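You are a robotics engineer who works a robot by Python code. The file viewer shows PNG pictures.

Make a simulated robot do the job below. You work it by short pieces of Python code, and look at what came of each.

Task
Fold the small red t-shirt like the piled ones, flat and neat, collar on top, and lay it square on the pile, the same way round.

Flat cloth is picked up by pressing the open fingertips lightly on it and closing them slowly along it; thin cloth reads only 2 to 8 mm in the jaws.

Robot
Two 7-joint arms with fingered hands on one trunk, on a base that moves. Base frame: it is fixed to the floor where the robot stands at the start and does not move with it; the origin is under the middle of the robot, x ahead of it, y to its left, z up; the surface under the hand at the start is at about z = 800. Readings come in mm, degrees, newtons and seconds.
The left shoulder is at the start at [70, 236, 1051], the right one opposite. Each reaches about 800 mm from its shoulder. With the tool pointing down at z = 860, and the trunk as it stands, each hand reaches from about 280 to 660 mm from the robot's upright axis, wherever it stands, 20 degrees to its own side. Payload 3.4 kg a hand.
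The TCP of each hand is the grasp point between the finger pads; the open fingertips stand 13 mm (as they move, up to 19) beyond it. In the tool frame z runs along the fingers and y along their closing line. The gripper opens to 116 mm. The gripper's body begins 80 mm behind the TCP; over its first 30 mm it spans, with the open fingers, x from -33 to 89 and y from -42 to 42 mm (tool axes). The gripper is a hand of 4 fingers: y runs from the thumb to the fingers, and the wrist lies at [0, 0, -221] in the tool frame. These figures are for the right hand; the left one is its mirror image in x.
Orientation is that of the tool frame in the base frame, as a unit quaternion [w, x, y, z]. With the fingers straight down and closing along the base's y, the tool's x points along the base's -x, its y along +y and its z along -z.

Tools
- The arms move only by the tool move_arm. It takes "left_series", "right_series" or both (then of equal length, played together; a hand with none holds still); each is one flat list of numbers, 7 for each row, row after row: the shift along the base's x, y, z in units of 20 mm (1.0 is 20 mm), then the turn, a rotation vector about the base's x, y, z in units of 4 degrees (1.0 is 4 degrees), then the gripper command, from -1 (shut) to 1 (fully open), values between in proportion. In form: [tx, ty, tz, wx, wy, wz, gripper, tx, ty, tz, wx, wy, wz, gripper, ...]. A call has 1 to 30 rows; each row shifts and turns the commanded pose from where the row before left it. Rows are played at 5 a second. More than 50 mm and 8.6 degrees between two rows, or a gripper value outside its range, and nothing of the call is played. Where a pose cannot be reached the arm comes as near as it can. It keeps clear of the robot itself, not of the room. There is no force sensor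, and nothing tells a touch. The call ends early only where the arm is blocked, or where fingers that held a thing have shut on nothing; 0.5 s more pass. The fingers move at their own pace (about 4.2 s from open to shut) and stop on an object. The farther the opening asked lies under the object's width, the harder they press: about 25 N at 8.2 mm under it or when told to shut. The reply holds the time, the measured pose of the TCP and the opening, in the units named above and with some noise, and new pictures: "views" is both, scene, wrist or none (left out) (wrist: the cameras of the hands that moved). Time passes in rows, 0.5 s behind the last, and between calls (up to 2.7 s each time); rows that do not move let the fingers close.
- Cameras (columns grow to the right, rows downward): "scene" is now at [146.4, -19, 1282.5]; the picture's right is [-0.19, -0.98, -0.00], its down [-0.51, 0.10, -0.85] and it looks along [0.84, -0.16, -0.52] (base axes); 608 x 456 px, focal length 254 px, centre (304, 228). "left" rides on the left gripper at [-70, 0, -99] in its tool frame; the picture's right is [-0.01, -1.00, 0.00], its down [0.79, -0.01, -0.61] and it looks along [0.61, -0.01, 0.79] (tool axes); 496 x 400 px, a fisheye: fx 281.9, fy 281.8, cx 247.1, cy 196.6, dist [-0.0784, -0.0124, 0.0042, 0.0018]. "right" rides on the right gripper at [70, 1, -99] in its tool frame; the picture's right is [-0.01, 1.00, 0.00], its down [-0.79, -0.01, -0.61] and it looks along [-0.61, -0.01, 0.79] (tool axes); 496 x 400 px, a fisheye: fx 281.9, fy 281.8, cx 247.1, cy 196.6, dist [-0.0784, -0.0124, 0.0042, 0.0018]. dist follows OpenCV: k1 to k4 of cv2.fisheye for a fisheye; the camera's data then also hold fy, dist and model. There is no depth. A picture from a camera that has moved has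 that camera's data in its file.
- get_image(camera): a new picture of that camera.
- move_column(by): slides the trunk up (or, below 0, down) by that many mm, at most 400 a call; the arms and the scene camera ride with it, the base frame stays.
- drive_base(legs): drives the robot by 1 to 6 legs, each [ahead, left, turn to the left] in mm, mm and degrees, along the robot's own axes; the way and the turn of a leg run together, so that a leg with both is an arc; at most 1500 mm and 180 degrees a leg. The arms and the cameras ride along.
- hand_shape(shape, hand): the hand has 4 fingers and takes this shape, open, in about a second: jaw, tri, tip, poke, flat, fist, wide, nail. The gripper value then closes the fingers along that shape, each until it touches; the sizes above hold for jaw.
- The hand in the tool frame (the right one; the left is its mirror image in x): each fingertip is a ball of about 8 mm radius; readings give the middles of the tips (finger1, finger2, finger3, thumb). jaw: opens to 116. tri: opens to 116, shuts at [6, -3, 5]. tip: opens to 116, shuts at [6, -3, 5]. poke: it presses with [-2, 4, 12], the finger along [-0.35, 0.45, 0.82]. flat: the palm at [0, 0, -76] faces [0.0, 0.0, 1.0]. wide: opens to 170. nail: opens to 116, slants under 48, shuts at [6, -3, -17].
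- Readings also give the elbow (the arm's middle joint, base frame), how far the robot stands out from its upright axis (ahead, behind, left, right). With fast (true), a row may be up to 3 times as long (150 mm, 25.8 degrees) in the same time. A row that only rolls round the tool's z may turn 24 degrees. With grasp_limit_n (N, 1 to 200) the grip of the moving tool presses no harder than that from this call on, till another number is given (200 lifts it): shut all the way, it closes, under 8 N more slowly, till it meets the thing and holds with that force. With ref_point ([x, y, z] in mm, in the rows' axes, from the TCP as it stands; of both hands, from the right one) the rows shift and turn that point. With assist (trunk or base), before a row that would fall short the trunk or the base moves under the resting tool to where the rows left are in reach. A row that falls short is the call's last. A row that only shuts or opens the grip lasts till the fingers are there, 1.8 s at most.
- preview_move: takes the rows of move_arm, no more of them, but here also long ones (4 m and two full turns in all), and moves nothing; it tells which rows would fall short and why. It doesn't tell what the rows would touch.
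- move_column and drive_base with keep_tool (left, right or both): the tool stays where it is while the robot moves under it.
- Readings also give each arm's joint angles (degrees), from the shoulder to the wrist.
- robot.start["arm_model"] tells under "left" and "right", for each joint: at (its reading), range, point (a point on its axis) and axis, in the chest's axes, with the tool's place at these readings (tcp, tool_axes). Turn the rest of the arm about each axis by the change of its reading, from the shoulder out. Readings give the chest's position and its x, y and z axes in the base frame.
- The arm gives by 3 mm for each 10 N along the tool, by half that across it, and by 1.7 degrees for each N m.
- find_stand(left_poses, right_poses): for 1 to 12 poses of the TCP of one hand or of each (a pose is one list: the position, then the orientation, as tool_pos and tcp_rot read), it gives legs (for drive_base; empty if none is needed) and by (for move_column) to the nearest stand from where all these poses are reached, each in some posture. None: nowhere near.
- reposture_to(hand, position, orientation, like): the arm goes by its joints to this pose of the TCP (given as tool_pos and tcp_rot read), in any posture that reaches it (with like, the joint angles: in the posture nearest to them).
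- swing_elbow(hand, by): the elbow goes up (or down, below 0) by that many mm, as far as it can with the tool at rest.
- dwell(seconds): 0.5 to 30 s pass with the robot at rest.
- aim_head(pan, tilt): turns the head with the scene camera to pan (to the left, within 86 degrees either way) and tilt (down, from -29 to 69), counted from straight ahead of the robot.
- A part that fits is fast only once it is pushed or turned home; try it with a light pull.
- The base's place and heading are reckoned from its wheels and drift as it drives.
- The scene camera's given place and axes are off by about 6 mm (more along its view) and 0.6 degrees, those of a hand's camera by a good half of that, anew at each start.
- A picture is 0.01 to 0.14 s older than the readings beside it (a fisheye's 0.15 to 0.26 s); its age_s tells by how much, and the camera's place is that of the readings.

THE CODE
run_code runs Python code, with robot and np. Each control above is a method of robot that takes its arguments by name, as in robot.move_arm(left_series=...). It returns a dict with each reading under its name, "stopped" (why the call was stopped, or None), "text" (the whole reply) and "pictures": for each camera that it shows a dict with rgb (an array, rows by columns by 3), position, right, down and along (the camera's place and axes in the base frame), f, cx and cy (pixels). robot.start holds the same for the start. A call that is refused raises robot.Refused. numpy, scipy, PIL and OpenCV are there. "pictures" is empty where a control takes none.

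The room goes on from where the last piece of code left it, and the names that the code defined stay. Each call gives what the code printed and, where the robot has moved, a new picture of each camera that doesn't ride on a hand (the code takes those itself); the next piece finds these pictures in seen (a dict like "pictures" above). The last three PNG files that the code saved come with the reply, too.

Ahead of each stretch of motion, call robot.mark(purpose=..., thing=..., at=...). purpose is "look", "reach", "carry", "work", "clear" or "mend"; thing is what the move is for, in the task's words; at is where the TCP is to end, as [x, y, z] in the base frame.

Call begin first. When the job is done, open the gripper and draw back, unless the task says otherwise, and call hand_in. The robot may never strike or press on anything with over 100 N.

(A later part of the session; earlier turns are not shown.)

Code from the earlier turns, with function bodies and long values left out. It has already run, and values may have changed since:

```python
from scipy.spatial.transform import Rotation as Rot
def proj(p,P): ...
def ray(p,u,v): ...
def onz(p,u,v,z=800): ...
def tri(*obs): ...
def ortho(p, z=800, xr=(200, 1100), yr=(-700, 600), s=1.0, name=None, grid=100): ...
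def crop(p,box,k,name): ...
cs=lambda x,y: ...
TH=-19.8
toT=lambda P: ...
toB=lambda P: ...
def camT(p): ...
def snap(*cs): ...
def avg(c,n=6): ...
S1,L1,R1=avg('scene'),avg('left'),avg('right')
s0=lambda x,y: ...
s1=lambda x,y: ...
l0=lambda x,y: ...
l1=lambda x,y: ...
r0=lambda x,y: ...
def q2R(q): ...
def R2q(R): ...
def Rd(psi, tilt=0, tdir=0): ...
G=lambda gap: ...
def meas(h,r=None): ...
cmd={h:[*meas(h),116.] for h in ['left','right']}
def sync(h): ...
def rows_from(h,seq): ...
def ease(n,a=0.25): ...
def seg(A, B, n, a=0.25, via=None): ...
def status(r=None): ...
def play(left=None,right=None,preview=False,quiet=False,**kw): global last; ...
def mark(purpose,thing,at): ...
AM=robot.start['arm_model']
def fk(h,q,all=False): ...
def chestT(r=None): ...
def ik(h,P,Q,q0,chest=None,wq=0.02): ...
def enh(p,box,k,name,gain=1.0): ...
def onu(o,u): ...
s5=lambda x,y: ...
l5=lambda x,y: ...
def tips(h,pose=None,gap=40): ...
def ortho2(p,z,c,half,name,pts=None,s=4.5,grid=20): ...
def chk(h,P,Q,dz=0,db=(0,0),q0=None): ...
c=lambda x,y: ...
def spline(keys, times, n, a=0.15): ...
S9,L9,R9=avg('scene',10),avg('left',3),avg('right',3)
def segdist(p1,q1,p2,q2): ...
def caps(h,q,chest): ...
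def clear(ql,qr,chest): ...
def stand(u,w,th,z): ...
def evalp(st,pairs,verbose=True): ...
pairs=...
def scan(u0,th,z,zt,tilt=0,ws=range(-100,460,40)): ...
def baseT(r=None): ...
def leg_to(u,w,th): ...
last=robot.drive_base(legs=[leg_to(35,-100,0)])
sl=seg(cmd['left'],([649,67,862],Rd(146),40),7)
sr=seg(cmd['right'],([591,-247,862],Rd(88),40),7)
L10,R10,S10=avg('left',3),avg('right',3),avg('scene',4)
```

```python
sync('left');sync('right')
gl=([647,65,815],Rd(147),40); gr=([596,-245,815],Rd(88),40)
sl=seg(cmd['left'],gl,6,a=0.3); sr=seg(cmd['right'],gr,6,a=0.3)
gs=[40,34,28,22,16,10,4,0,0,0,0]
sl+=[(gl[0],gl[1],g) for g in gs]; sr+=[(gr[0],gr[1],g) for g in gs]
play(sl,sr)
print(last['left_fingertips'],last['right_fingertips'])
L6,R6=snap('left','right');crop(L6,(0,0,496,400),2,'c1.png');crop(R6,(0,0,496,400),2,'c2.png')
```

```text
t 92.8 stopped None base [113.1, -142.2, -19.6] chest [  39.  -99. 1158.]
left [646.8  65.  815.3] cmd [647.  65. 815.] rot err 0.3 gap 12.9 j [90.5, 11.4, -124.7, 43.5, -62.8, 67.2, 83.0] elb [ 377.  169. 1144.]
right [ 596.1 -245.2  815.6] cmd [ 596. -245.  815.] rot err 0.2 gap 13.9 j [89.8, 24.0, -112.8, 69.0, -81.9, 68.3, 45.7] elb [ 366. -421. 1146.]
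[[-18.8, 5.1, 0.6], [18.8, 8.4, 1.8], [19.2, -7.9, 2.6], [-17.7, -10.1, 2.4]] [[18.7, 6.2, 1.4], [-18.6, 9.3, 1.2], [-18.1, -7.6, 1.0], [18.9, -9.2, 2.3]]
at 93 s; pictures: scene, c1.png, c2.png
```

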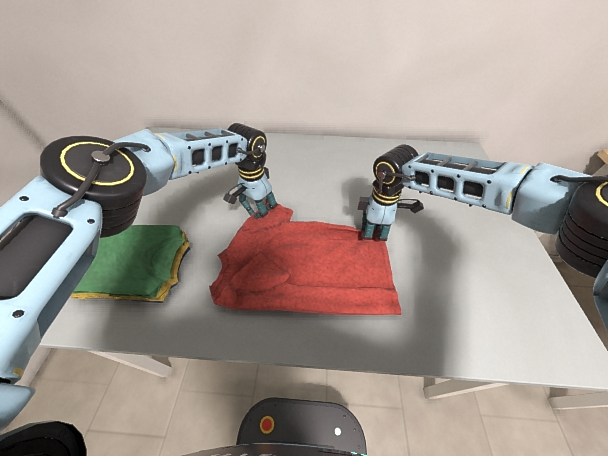

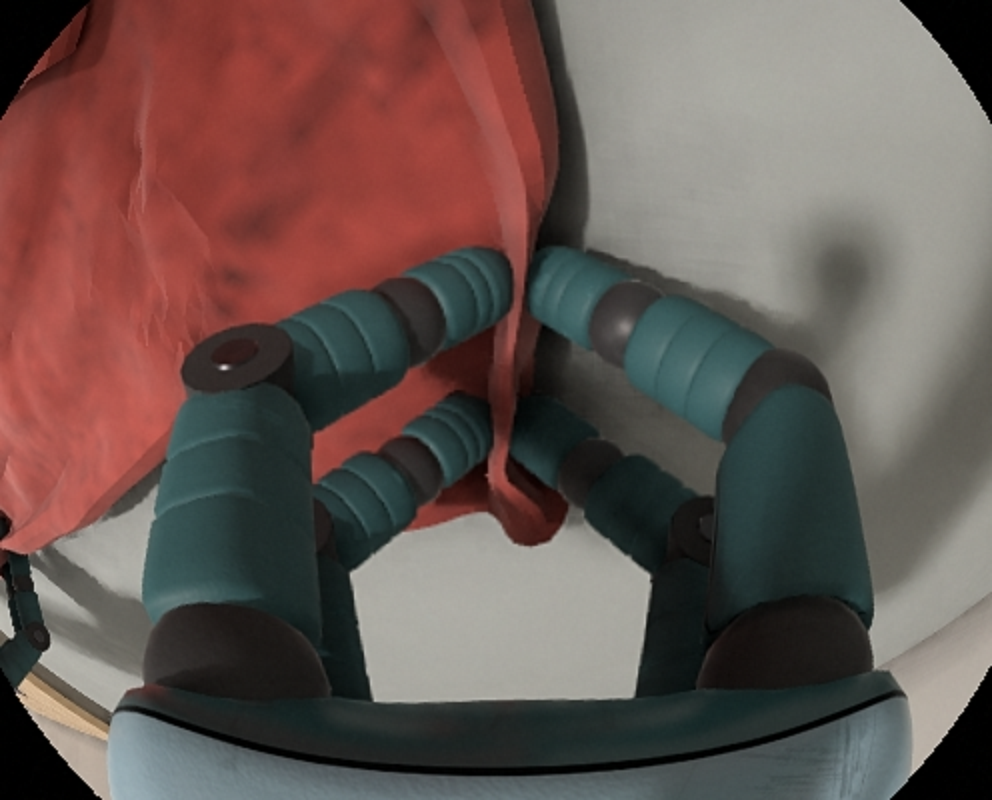

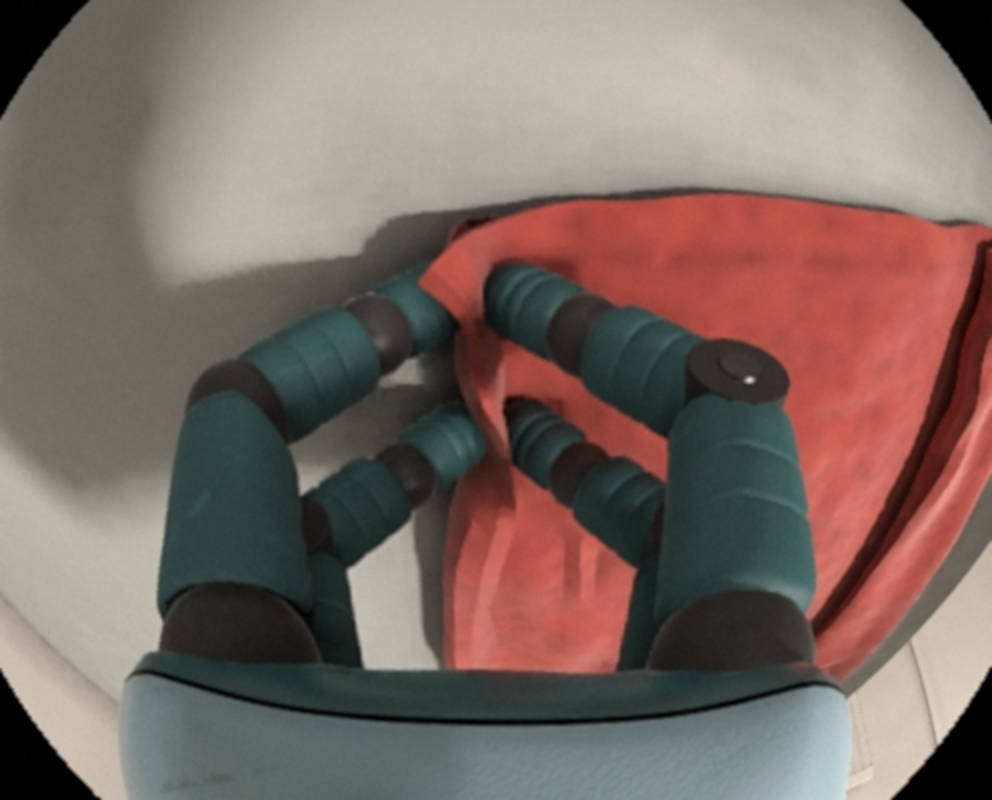

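```python
S11=avg('scene',8)
ortho(S11,z=808,name='o3.png',xr=(300,760),yr=(-350,200),s=2.0,grid=50)
def redmask(im):
    a=im.astype(float); return (a[...,0]>1.45*a[...,1])&(a[...,0]>1.45*a[...,2])&(a[...,0]>45)
def edges(p,z=808,xr=(300,760),yr=(-350,200),ws=range(120,-300,-40)):
    m=redmask(ortho(p,z=z,xr=xr,yr=yr,s=2)); out=[]
    for w in ws:
        i=np.nonzero(m[:,int((yr[1]-w)*2)])[0]
        if len(i): out.append((w,round(xr[1]-i.max()/2),round(xr[1]-i.min()/2)))
    return out
print(edges(S10));print(edges(S11))
```

```text
[(120, 365, 553), (80, 358, 650), (40, 357, 695), (0, 357, 670), (-40, 357, 609), (-80, 356, 609), (-120, 356, 612), (-160, 356, 610), (-200, 358, 612), (-240, 362, 588), (-280, 365, 454)]
[(120, 367, 566), (80, 360, 648), (40, 360, 664), (0, 362, 670), (-40, 364, 618), (-80, 364, 621), (-120, 364, 619), (-160, 365, 615), (-200, 368, 607), (-240, 370, 574), (-280, 374, 537)]
at 93 s; pictures: o3.png
```

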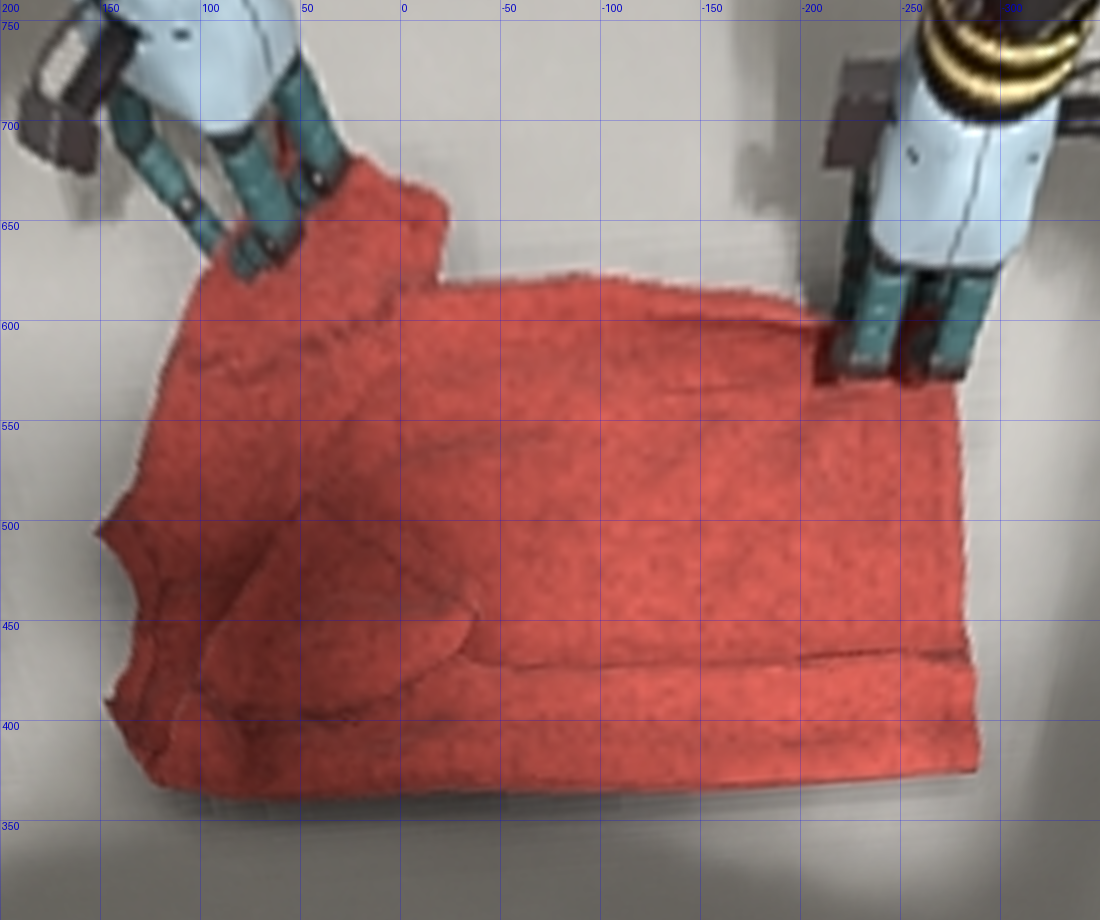

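```python
mark('work','red t-shirt, fold the far side in',[453,60,832])
T=[0,0.25,0.5,0.75,1]
kl=[tuple(cmd['left']),([618,64,872],Rd(125,22,-95),0),([548,61,902],Rd(90,38,-90),0),([484,60,880],Rd(55,22,-80),0),([453,60,833],Rd(34,8,120),0)]
kr=[tuple(cmd['right']),([586,-245,838],Rd(89,3,0),0),([558,-246,852],Rd(90,10,0),0),([532,-246,844],Rd(91,16,0),0),([519,-246,826],Rd(92,20,0),0)]
sl=spline(kl,T,24); sr=spline(kr,T,24)
print([np.linalg.norm(a[0]-b[0]).round() for a,b in zip(sl[::3],sr[::3])])
t=robot.preview_move(left_series=rows_from('left',sl),right_series=rows_from('right',sr))['text'];print(t[:300])
if 'every row' in t:
    play(sl,sr)
    L12,R12,S12=avg('left',2),avg('right',2),avg('scene',8);crop(L12,(0,0,496,400),2,'c1.png');crop(R12,(0,0,496,400),2,'c2.png')
    ortho(S12,z=810,name='o1.png',xr=(300,700),yr=(-350,200),s=2.0,grid=50); print(edges(S12,810))
```

```text
[np.float64(314.0), np.float64(314.0), np.float64(312.0), np.float64(311.0), np.float64(311.0), np.float64(311.0), np.float64(312.0), np.float64(313.0)]
every row is in reach
left fingertips at the last pose, as now bent (base frame): [[577.0, -125.0, 833.0], [539.0, -132.0, 833.0], [543.0, -147.0, 830.0], [580.0, -140.0, 830.0]]
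right fingertips at the last pose, as now bent (base frame): [[507.0, -462.0, 824.0], [517.0, -425.0, 822.0], [531.0, -42
t 98.0 stopped None base [113.1, -142.2, -19.6] chest [  38.  -99. 1158.]
left [453.   60.  833.3] cmd [453.  60. 833.] rot err 0.2 gap 12.8 j [98.8, 36.3, -118.9, 106.8, -88.5, 73.2, 12.1] elb [ 338.  280. 1180.]
right [ 518.8 -246.6  826.5] cmd [ 519. -246.  826.] rot err 0.3 gap 13.9 j [99.3, 40.2, -123.1, 113.2, -117.1, 58.2, 81.5] elb [ 330. -492. 1179.]
[(120, 366, 452), (80, 360, 565), (40, 360, 454), (0, 362, 542), (-40, 364, 543), (-80, 362, 544), (-120, 363, 546), (-160, 364, 544), (-200, 367, 545), (-240, 370, 472), (-280, 373, 558)]
at 98 s; pictures: scene, c1.png, c2.png, o1.png
```

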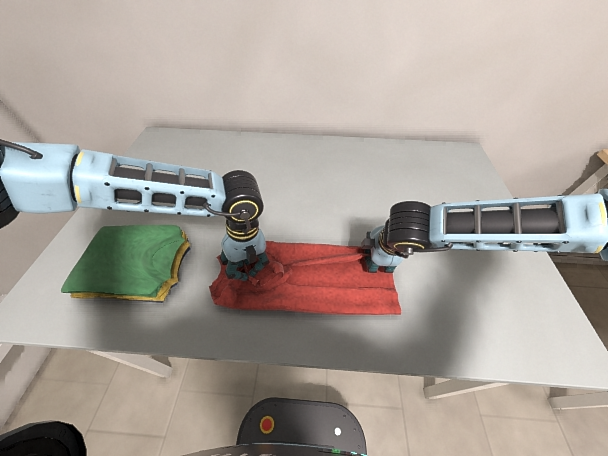

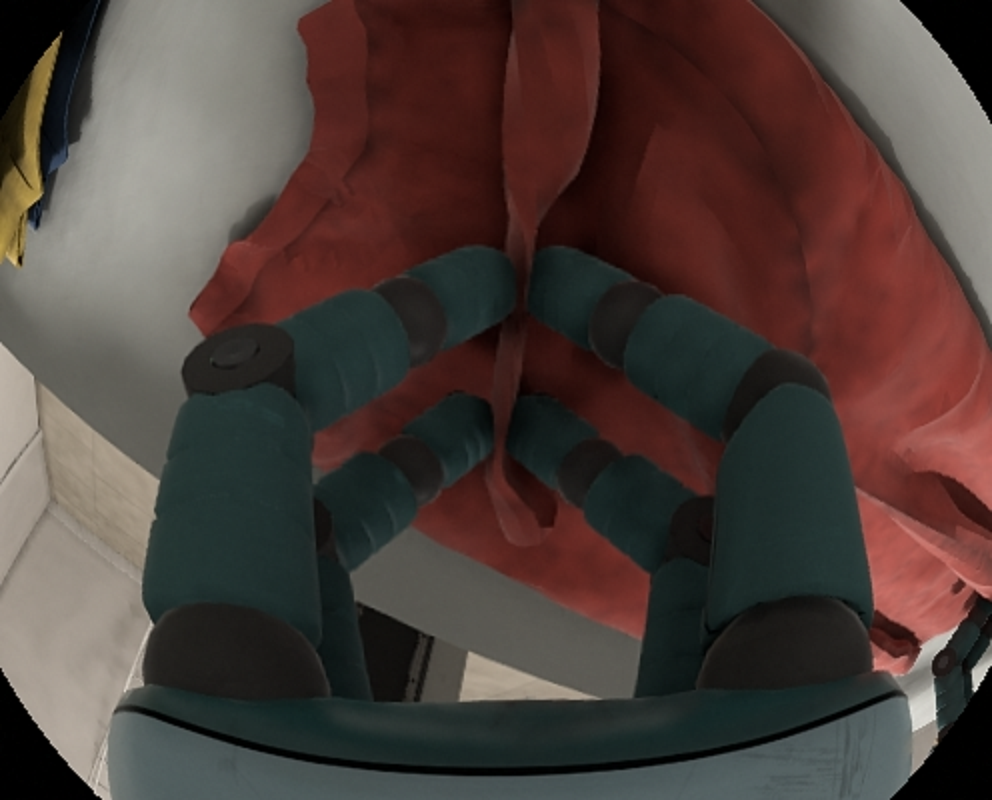

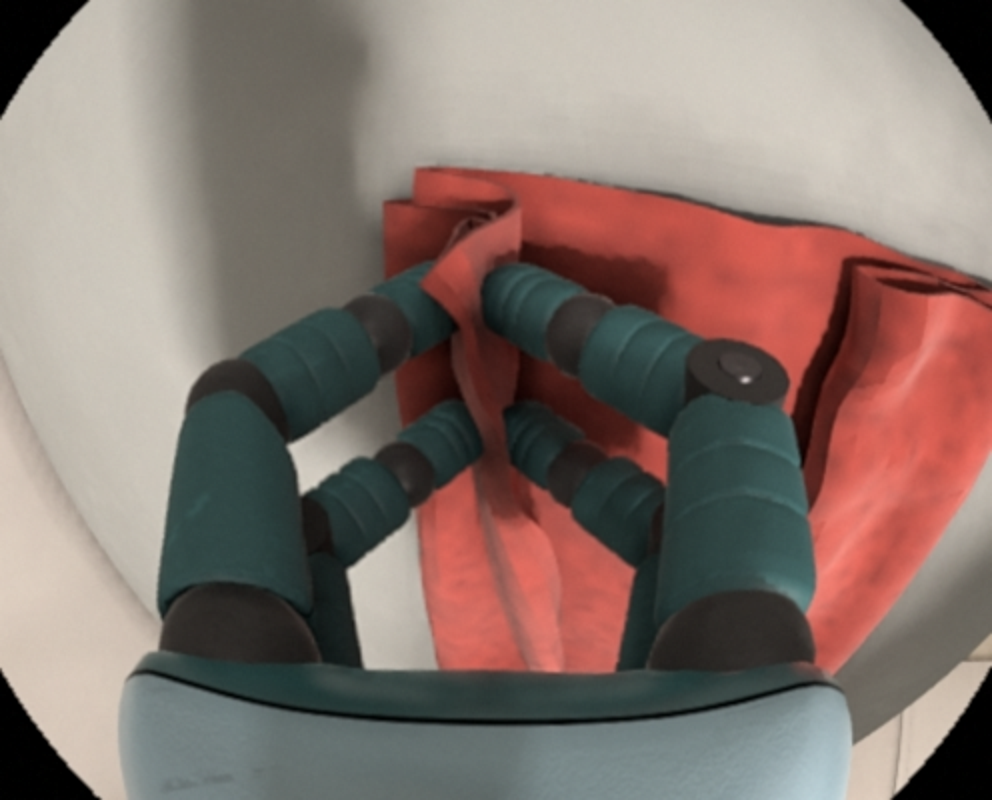

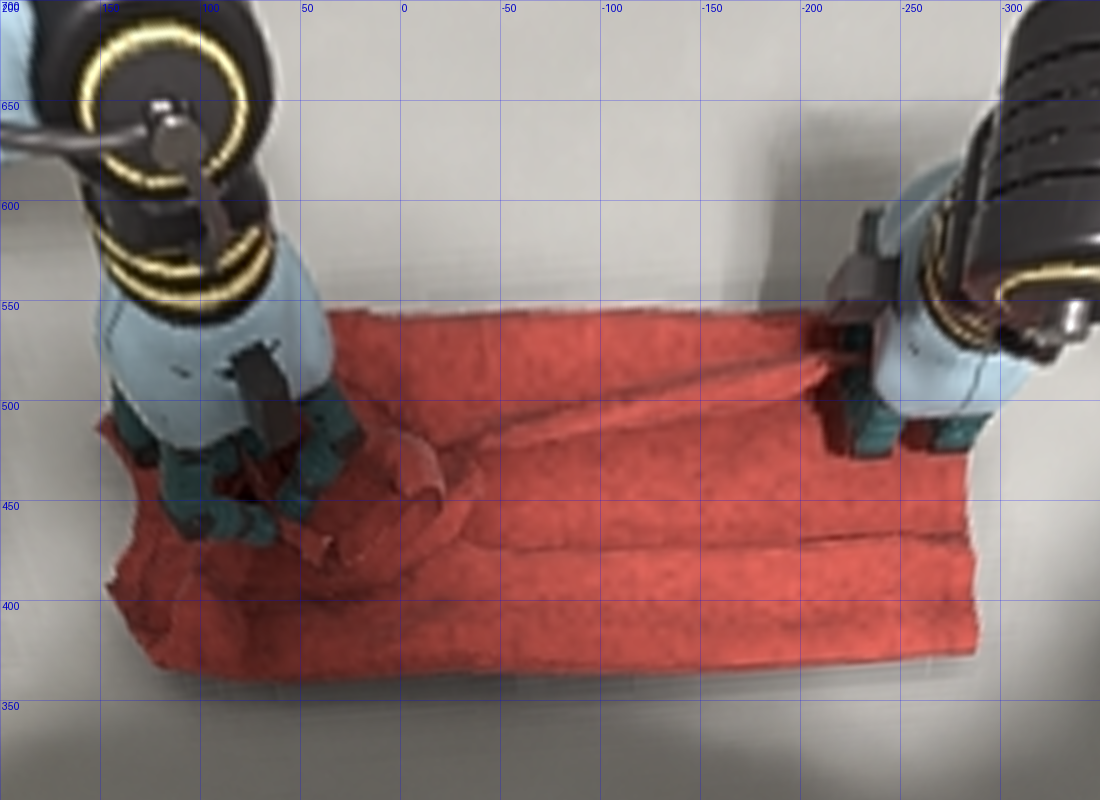

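```python
R12=avg('right',6);L12=avg('left',6);S12=avg('scene',10)
enh(R12,(170,70,320,220),7,'c2.png',0.5); enh(S12,(200,225,410,320),6,'c3.png',0.6); enh(L12,(80,0,496,350),2.6,'c1.png',0.8)
for q in [(207,84),(192,101),(260,100),(213,143)]: print([onz(R12,*q,z).round() for z in (803,815,825)])
```

```text
[array([ 549., -283.,  803.]), array([ 543., -286.,  815.]), array([ 538., -289.,  825.])]
[array([ 558., -273.,  803.]), array([ 551., -278.,  815.]), array([ 545., -281.,  825.])]
[array([ 522., -278.,  803.]), array([ 519., -282.,  815.]), array([ 516., -285.,  825.])]
[array([ 547., -251.,  803.]), array([ 540., -258.,  815.]), array([ 535., -263.,  825.])]
at 98 s; pictures: c2.png, c3.png, c1.png
```

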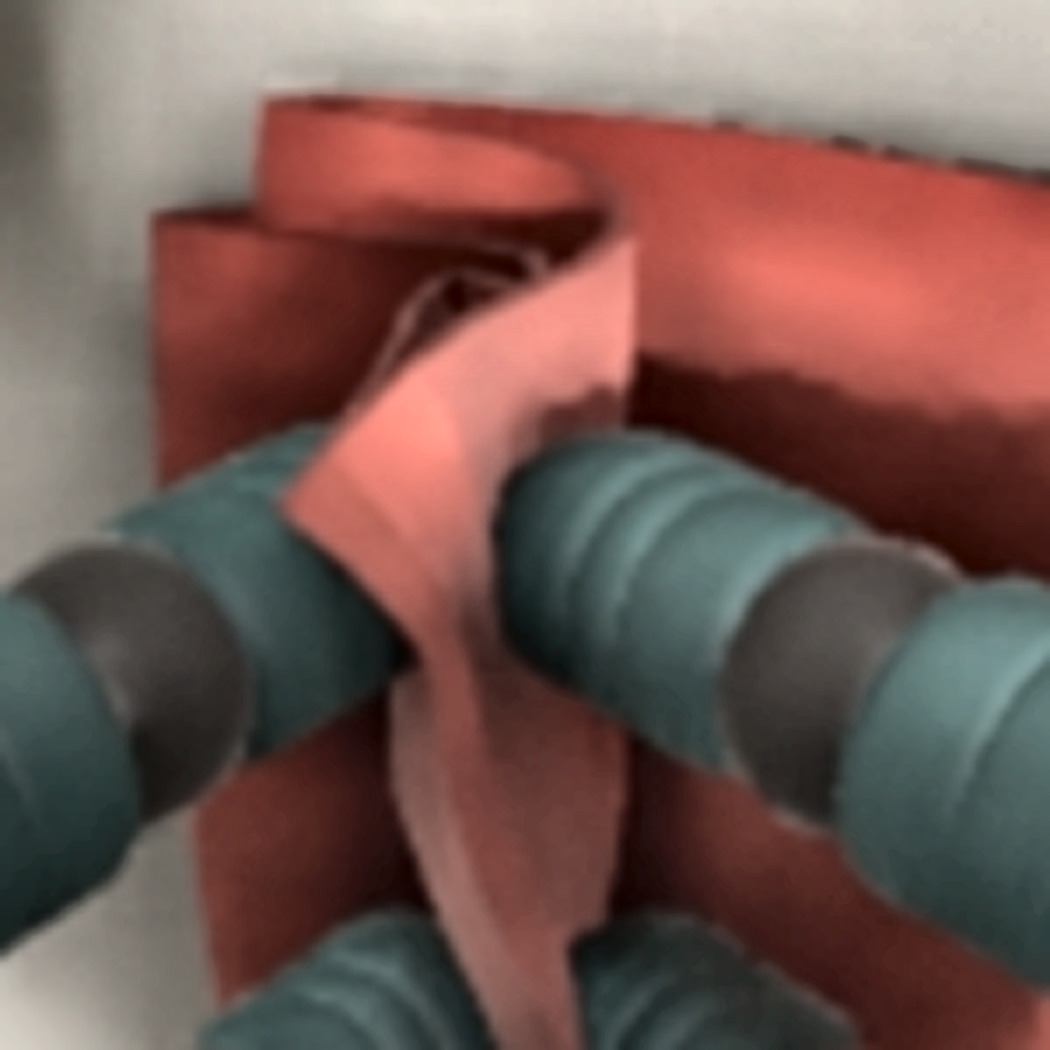

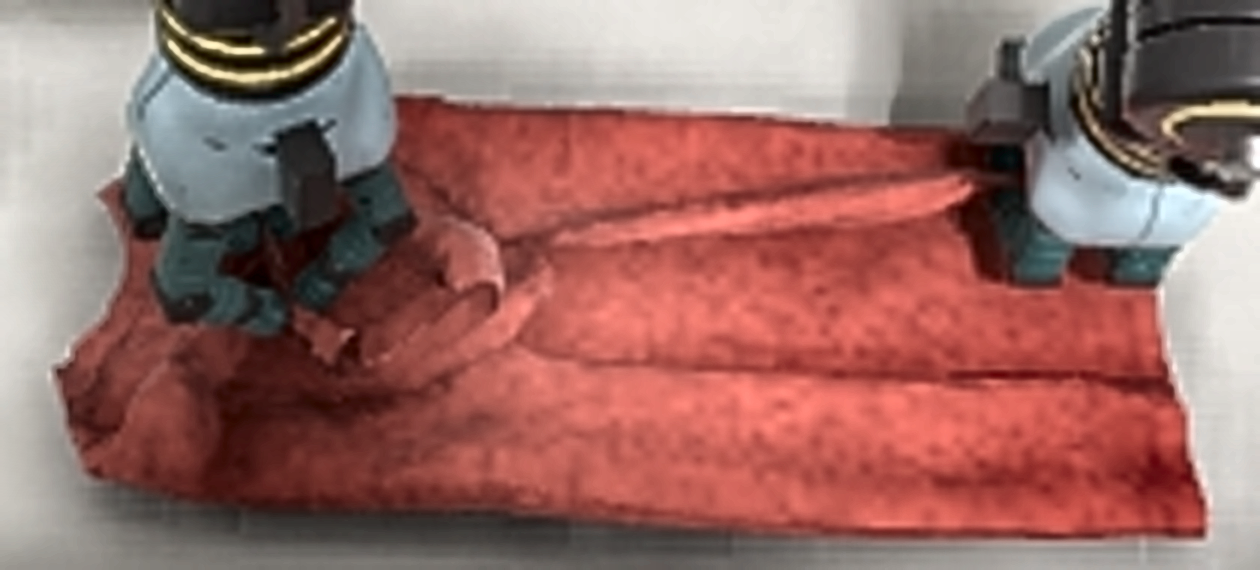

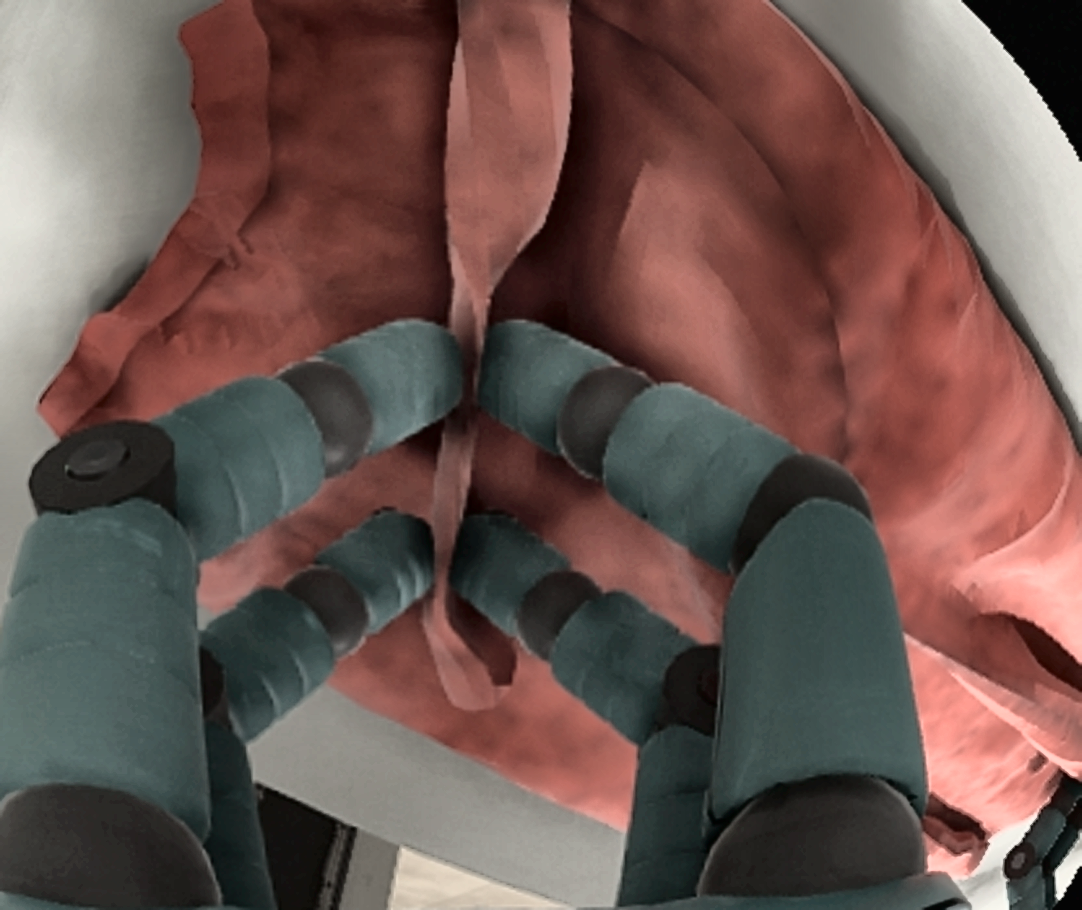

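```python
el=([449,56,831],Rd(34,8,120),0); er=([497,-245,826],Rd(92,22,0),0)
sl=seg(cmd['left'],el,5); sr=seg(cmd['right'],er,5,via=[[505,-245,836]])
play(sl,sr)
R12=avg('right',3); enh(R12,(170,70,320,220),6,'c2.png',0.5)
S12=avg('scene',6); enh(S12,(200,225,410,320),6,'c3.png',0.6); print(edges(S12,810))
```

```text
t 99.5 stopped None base [113.1, -142.2, -19.6] chest [  38.  -99. 1158.]
left [448.5  56.1 831.8] cmd [449.  56. 831.] rot err 0.2 gap 12.8 j [98.6, 35.9, -118.9, 107.6, -88.9, 73.0, 13.3] elb [ 339.  278. 1180.]
right [ 496.5 -245.4  826.3] cmd [ 497. -245.  826.] rot err 0.3 gap 13.9 j [98.9, 42.3, -123.9, 119.6, -123.8, 60.1, 87.9] elb [ 325. -500. 1176.]
[(120, 366, 460), (80, 360, 424), (40, 359, 438), (0, 362, 540), (-40, 364, 540), (-80, 362, 538), (-120, 363, 540), (-160, 364, 538), (-200, 367, 536), (-240, 370, 448), (-280, 373, 498)]
at 99 s; pictures: scene, c2.png, c3.png
```

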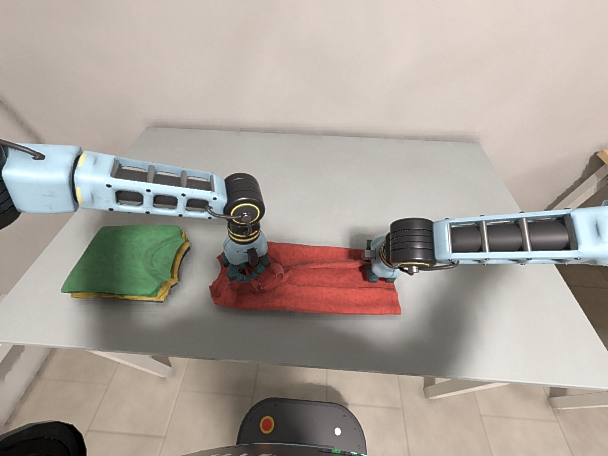

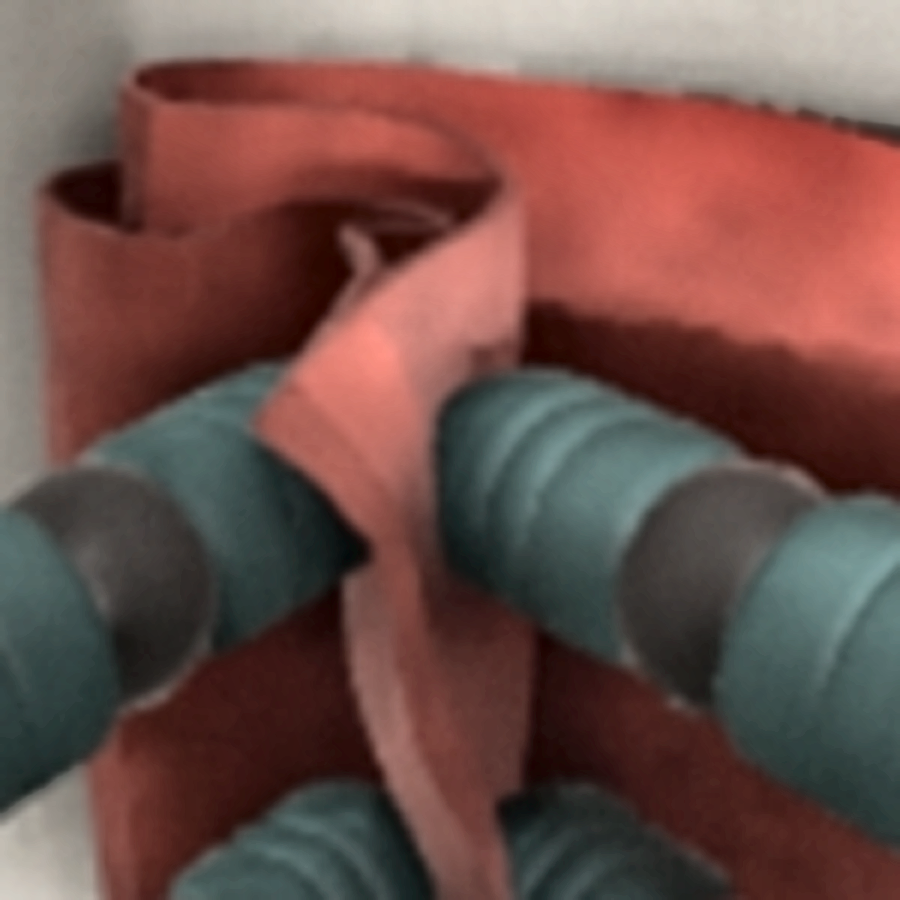

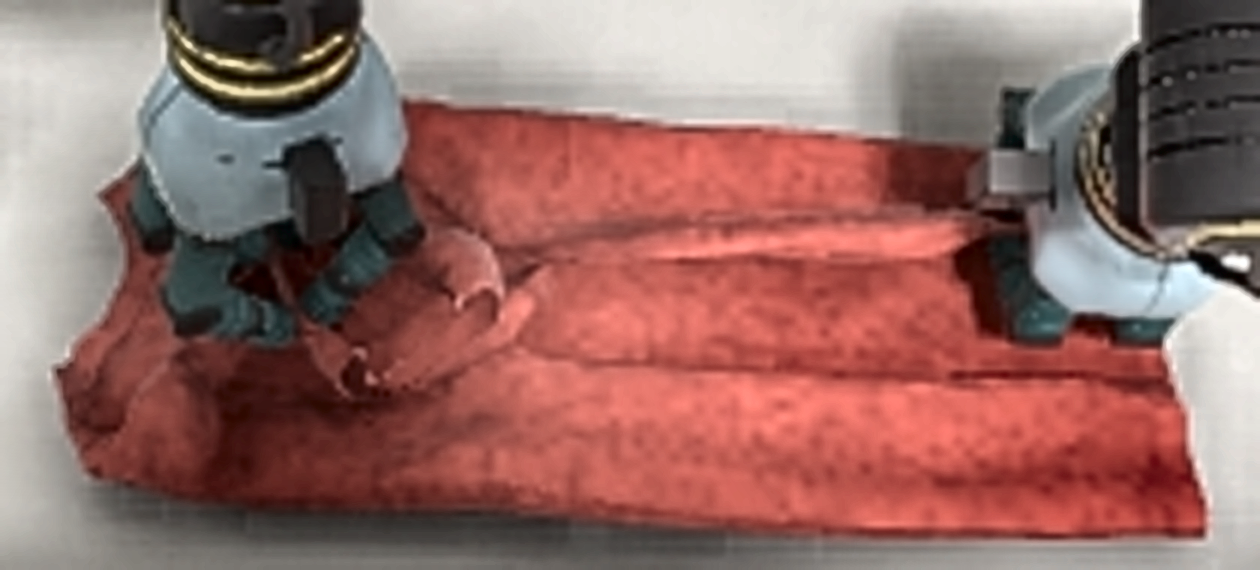

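```python
mark('clear','red t-shirt',[420,60,940])
el=([453,58,831],Rd(34,8,120),0); er=([510,-245,826],Rd(92,22,0),0)
sl=seg(cmd['left'],el,3); sr=seg(cmd['right'],er,3,via=[[504,-245,832]])
nl=np.array([-0.56,0.83,0]); nr=np.array([-1,0,0])
sl+=[(np.array(el[0])+nl*d+[0,0,z],el[1],g) for g,d,z in [(12,0,0),(20,3,0),(28,7,1),(36,11,2),(40,14,4),(40,16,8)]]
sr+=[(np.array(er[0])+nr*d+[0,0,z],er[1],g) for g,d,z in [(12,0,0),(20,3,1),(28,7,2),(36,12,3),(40,17,5),(40,22,9)]]
sl+=seg(sl[-1],([415,110,940],Rd(70),40),9,via=[[435,85,890]])
sr+=seg(sr[-1],([490,-290,940],Rd(110),40),9,via=[[465,-247,885]])
play(sl,sr)
S13,L13,R13=avg('scene',10),avg('left',3),avg('right',3)
ortho(S13,z=810,name='o1.png',xr=(300,620),yr=(-350,200),s=2.2,grid=50); print(edges(S13,810))
crop(L13,(0,0,496,400),2,'c1.png');crop(R13,(0,0,496,400),2,'c2.png')
```

```text
t 103.7 stopped None base [113.1, -142.2, -19.6] chest [  38.  -99. 1159.]
left [413.9 110.2 940.7] cmd [415. 110. 940.] rot err 0.4 gap 38.8 j [113.8, 61.0, -114.7, 127.1, -82.8, 80.3, 42.9] elb [ 251.  364. 1211.]
right [ 489.9 -289.9  940.3] cmd [ 490. -290.  940.] rot err 0.3 gap 40.6 j [112.3, 48.4, -115.6, 108.8, -78.8, 77.2, 36.0] elb [ 297. -521. 1223.]
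[(120, 366, 542), (80, 360, 544), (40, 359, 544), (0, 362, 541), (-40, 364, 542), (-80, 362, 540), (-120, 363, 538), (-160, 364, 540), (-200, 366, 542), (-240, 370, 540), (-280, 373, 527)]
at 104 s; pictures: scene, o1.png, c1.png, c2.png
```

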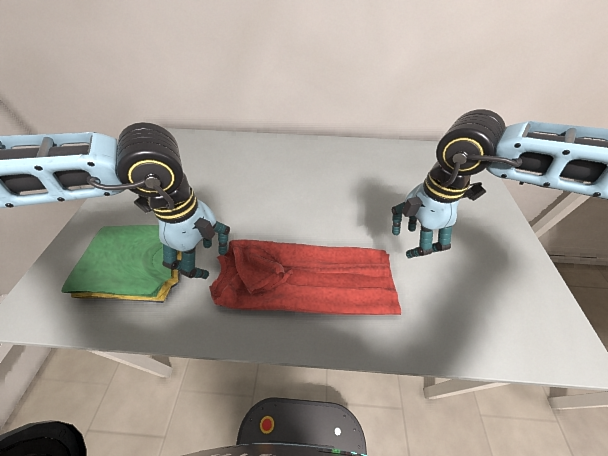

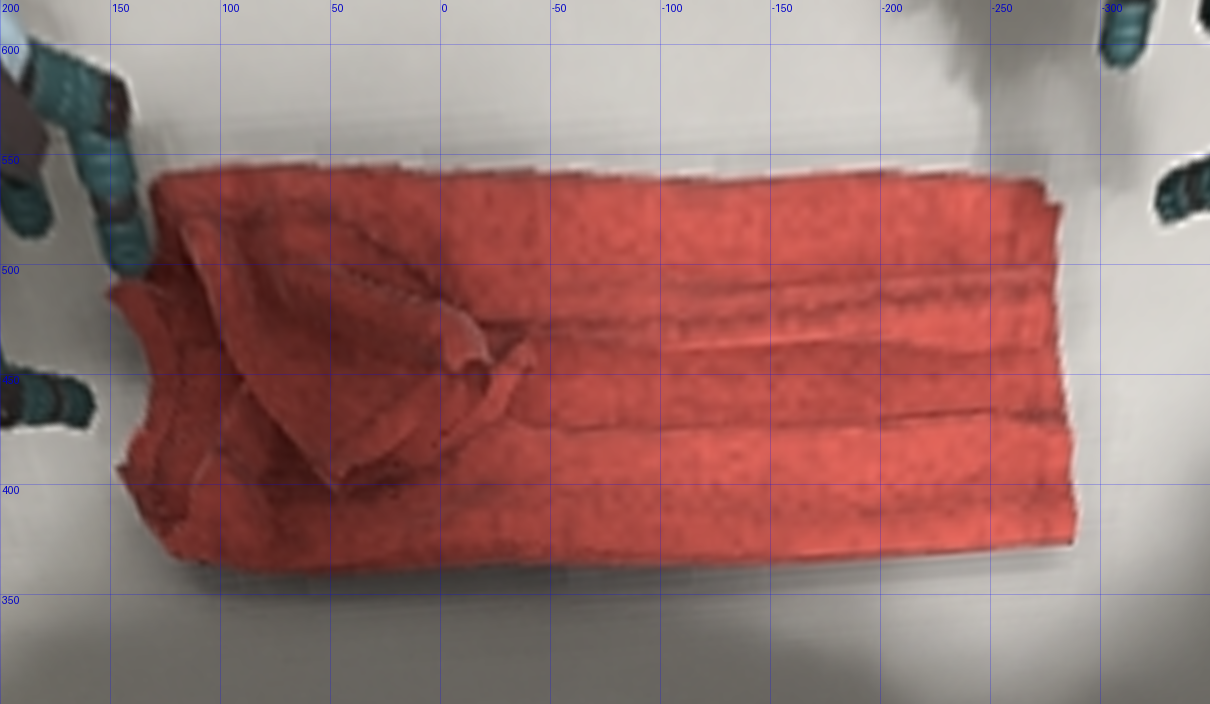

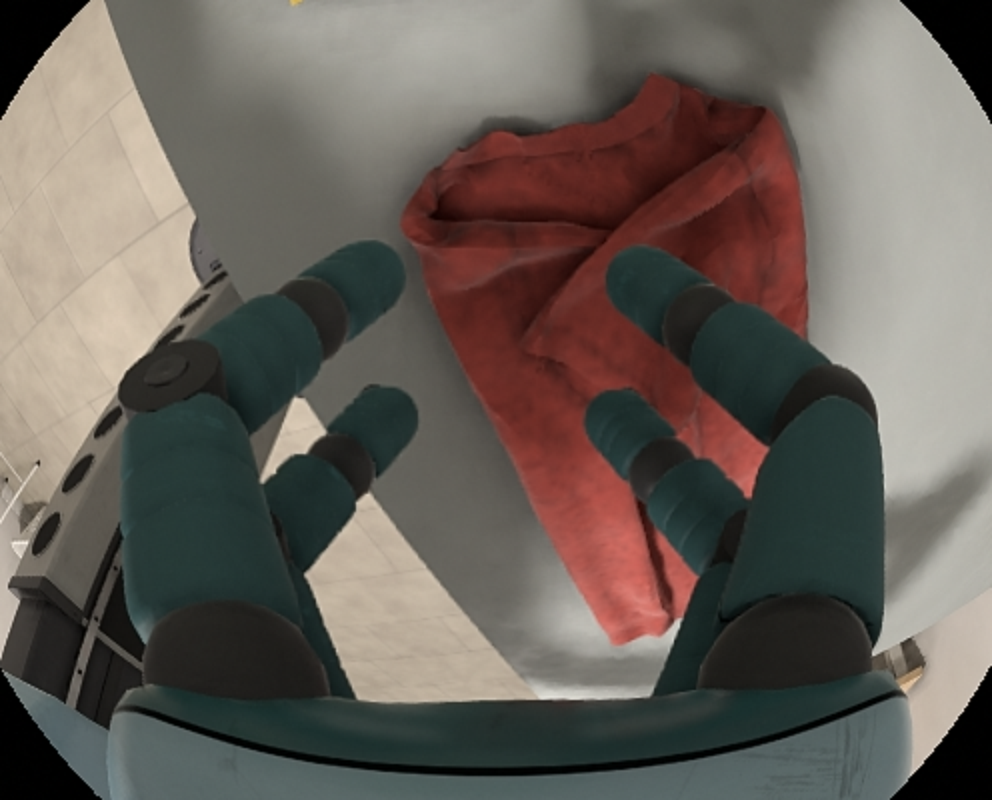

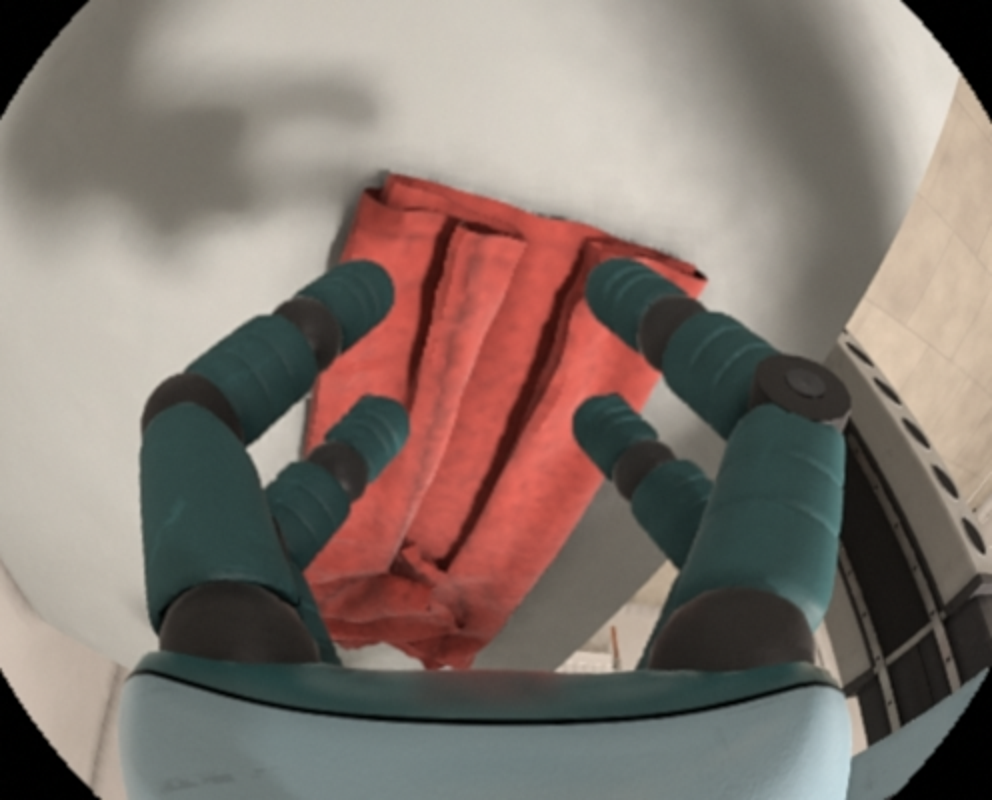

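```python
status(); print(baseT())
S13,L13,R13=avg('scene',10),avg('left',5),avg('right',5)
enh(R13,(140,75,365,345),4,'c2.png',0.5); enh(L13,(190,25,420,260),4.5,'c1.png',0.7); enh(S13,(200,225,410,320),6,'c3.png',0.6)
```

```text
t 103.7 stopped None base [113.1, -142.2, -19.6] chest [  38.  -99. 1159.]
left [413.9 110.2 940.7] cmd [415. 110. 940.] rot err 0.4 gap 38.8 j [113.8, 61.0, -114.7, 127.1, -82.8, 80.3, 42.9] elb [ 251.  364. 1211.]
right [ 489.9 -289.9  940.3] cmd [ 490. -290.  940.] rot err 0.3 gap 40.6 j [112.3, 48.4, -115.6, 108.8, -78.8, 77.2, 36.0] elb [ 297. -521. 1223.]
(np.float64(34.645408050469555), np.float64(-98.59303069191279), 0.1999999999999993)
at 104 s; pictures: c2.png, c1.png, c3.png
```

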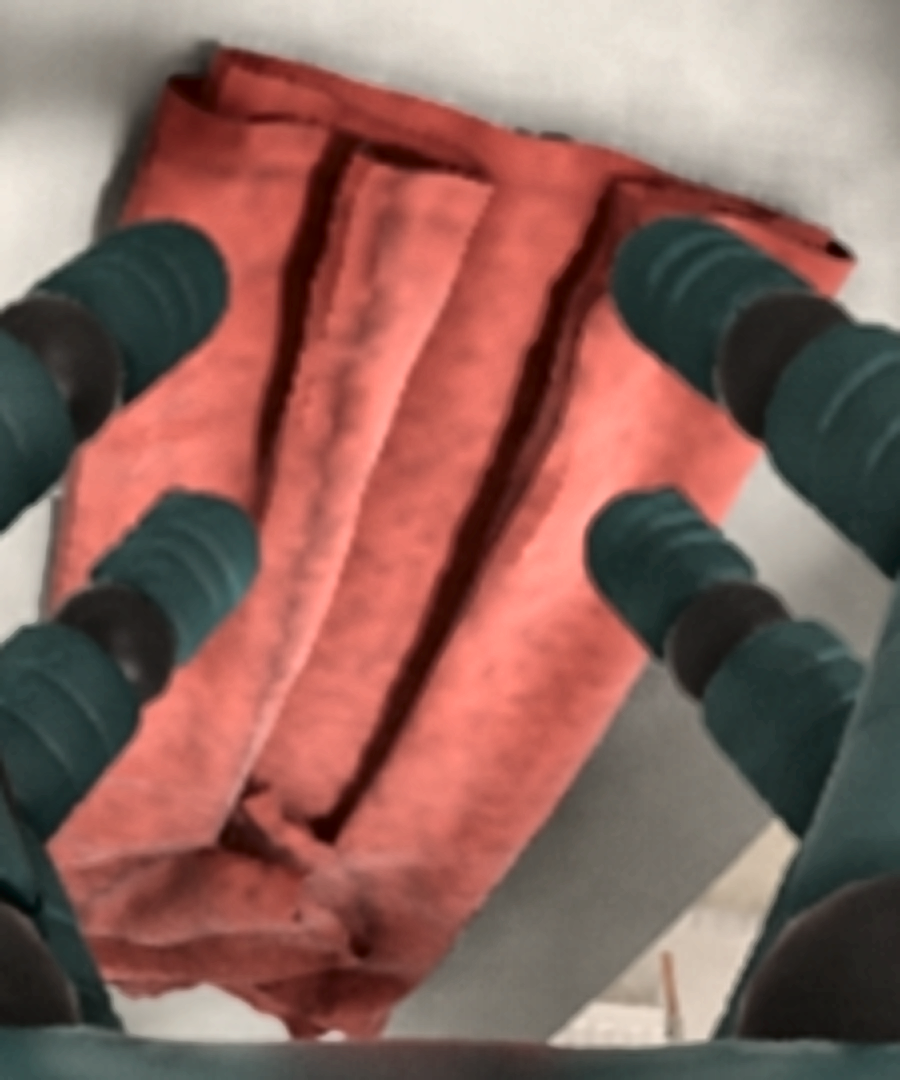

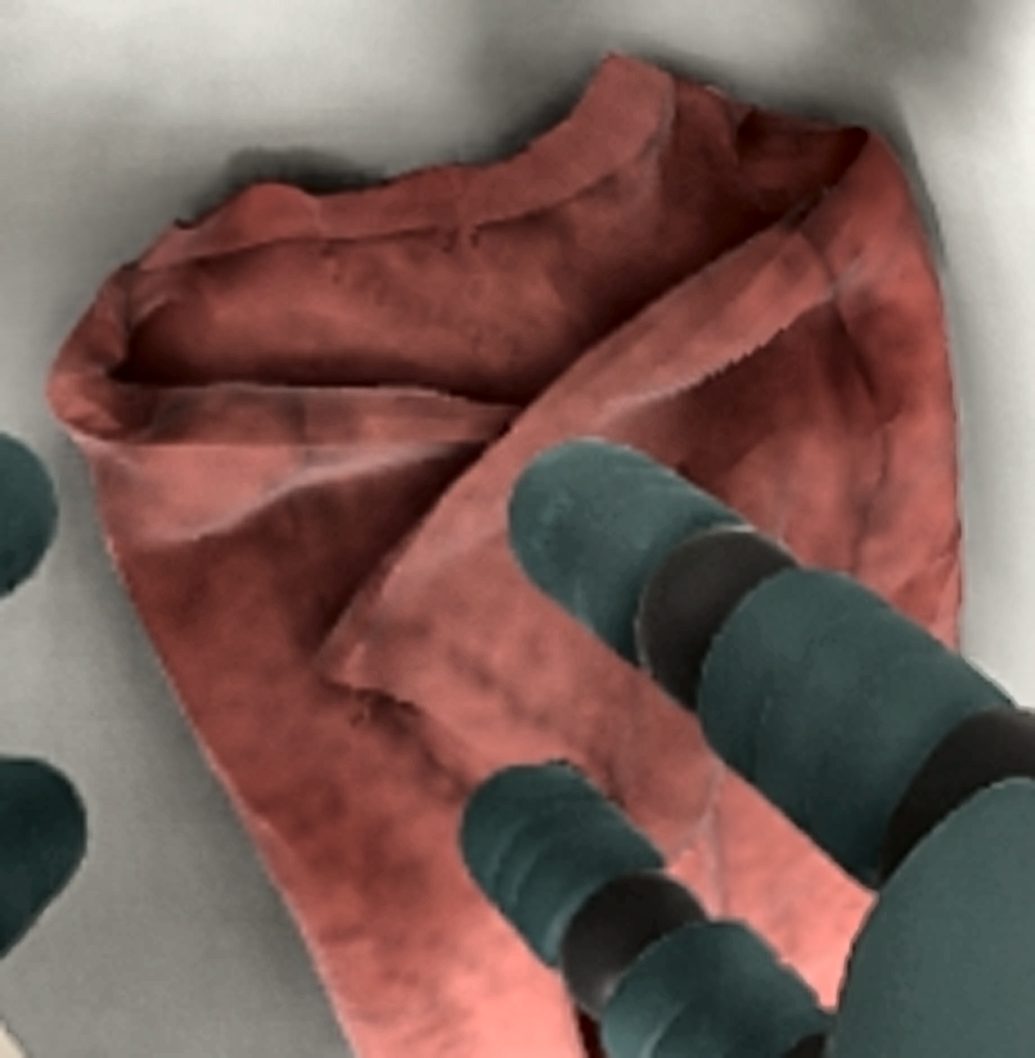

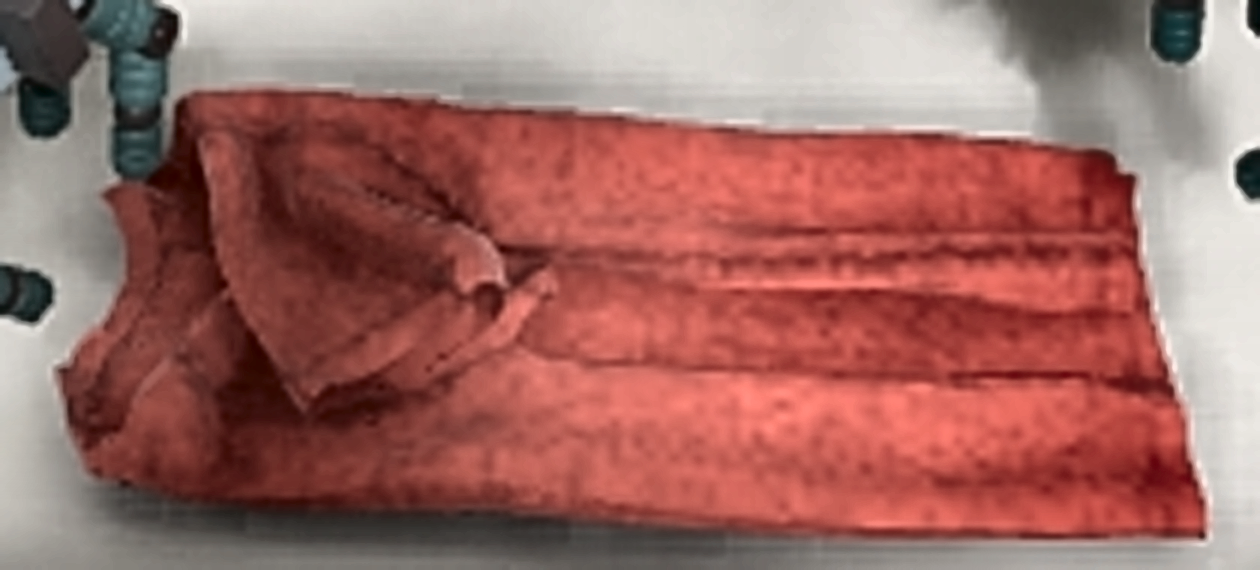

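```python
mark('reach','red t-shirt, hem',[457,-262,815])
last=robot.drive_base(legs=[leg_to(20,-330,25)])
sync('left');sync('right');status();print(baseT())
pl=([394,-268,868],Rd(183),44); pr=([522,-259,868],Rd(183),44)
sl=seg(cmd['left'],pl,18,via=[[350,-200,945]]); sr=seg(cmd['right'],pr,18,via=[[540,-275,935]])
t=robot.preview_move(left_series=rows_from('left',sl),right_series=rows_from('right',sr))['text'];print(t[:600])
```

```text
t 105.6 stopped None base [22.0, -360.8, 4.4] chest [  23. -328. 1159.]
left [284.5  13.6 940. ] cmd [284.5  13.6 940. ] rot err 0.0 gap 38.8 j [113.8, 60.8, -114.7, 126.9, -82.8, 80.3, 42.8] elb [  33.  178. 1211.]
right [ 513.8 -322.4  940.9] cmd [ 513.8 -322.4  940.9] rot err 0.0 gap 40.6 j [112.3, 48.4, -115.6, 108.8, -78.8, 77.2, 36.0] elb [ 430. -614. 1224.]
(np.float64(22.97927936436033), np.float64(-335.1285913196525), 24.200000000000003)
every row is in reach
left fingertips at the last pose, as now bent (base frame): [[367.0, -447.0, 864.0], [404.0, -458.0, 863.0], [420.0, -404.0, 864.0], [384.0, -394.0, 864.0]]
right fingertips at the last pose, as now bent (base frame): [[527.0, -493.0, 864.0], [491.0, -482.0, 864.0], [507.0, -428.0, 864.0], [543.0, -439.0, 863.0]]
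at 106 s; pictures: scene
```

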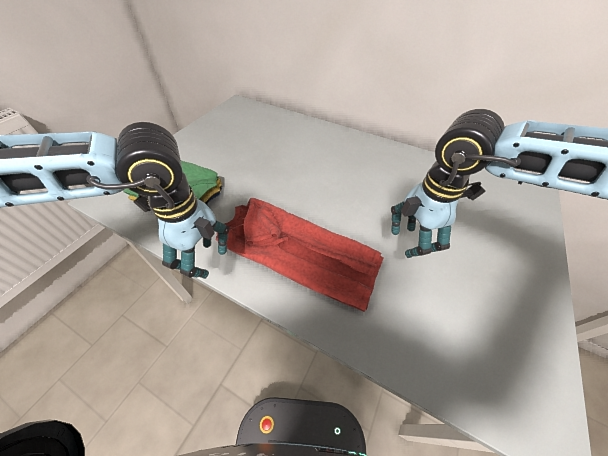

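```python
S14=avg('scene',6); ortho(S14,z=810,name='o3.png',xr=(300,620),yr=(-350,200),s=2.0,grid=50); print(edges(S14,810))
play(sl,sr)
L14,R14=avg('left',3),avg('right',3)
allt=np.r_[tips('left',gap=44),tips('right',gap=44)]
ortho2(L14,808,(420,-260),100,'o1.png',allt);ortho2(R14,808,(500,-260),100,'o2.png',allt)
```

```text
[(120, 379, 547), (80, 373, 551), (40, 366, 550), (0, 368, 546), (-40, 370, 546), (-80, 368, 544), (-120, 368, 542), (-160, 368, 542), (-200, 368, 544), (-240, 370, 543), (-280, 374, 538)]
t 110.6 stopped None base [22.0, -361.1, 4.4] chest [  24. -332. 1159.]
left [ 394.4 -271.2  868.9] cmd [ 394. -268.  868.] rot err 0.3 gap 42.5 j [101.4, -4.5, -112.0, 90.5, -78.0, 67.6, 159.3] elb [ 253.  -24. 1203.]
right [ 522.1 -261.1  868.1] cmd [ 522. -259.  868.] rot err 0.4 gap 44.0 j [99.1, 34.3, -113.5, 95.2, -83.6, 71.0, -10.7] elb [ 453. -544. 1186.]
at 111 s; pictures: scene, o3.png, o1.png, o2.png
```

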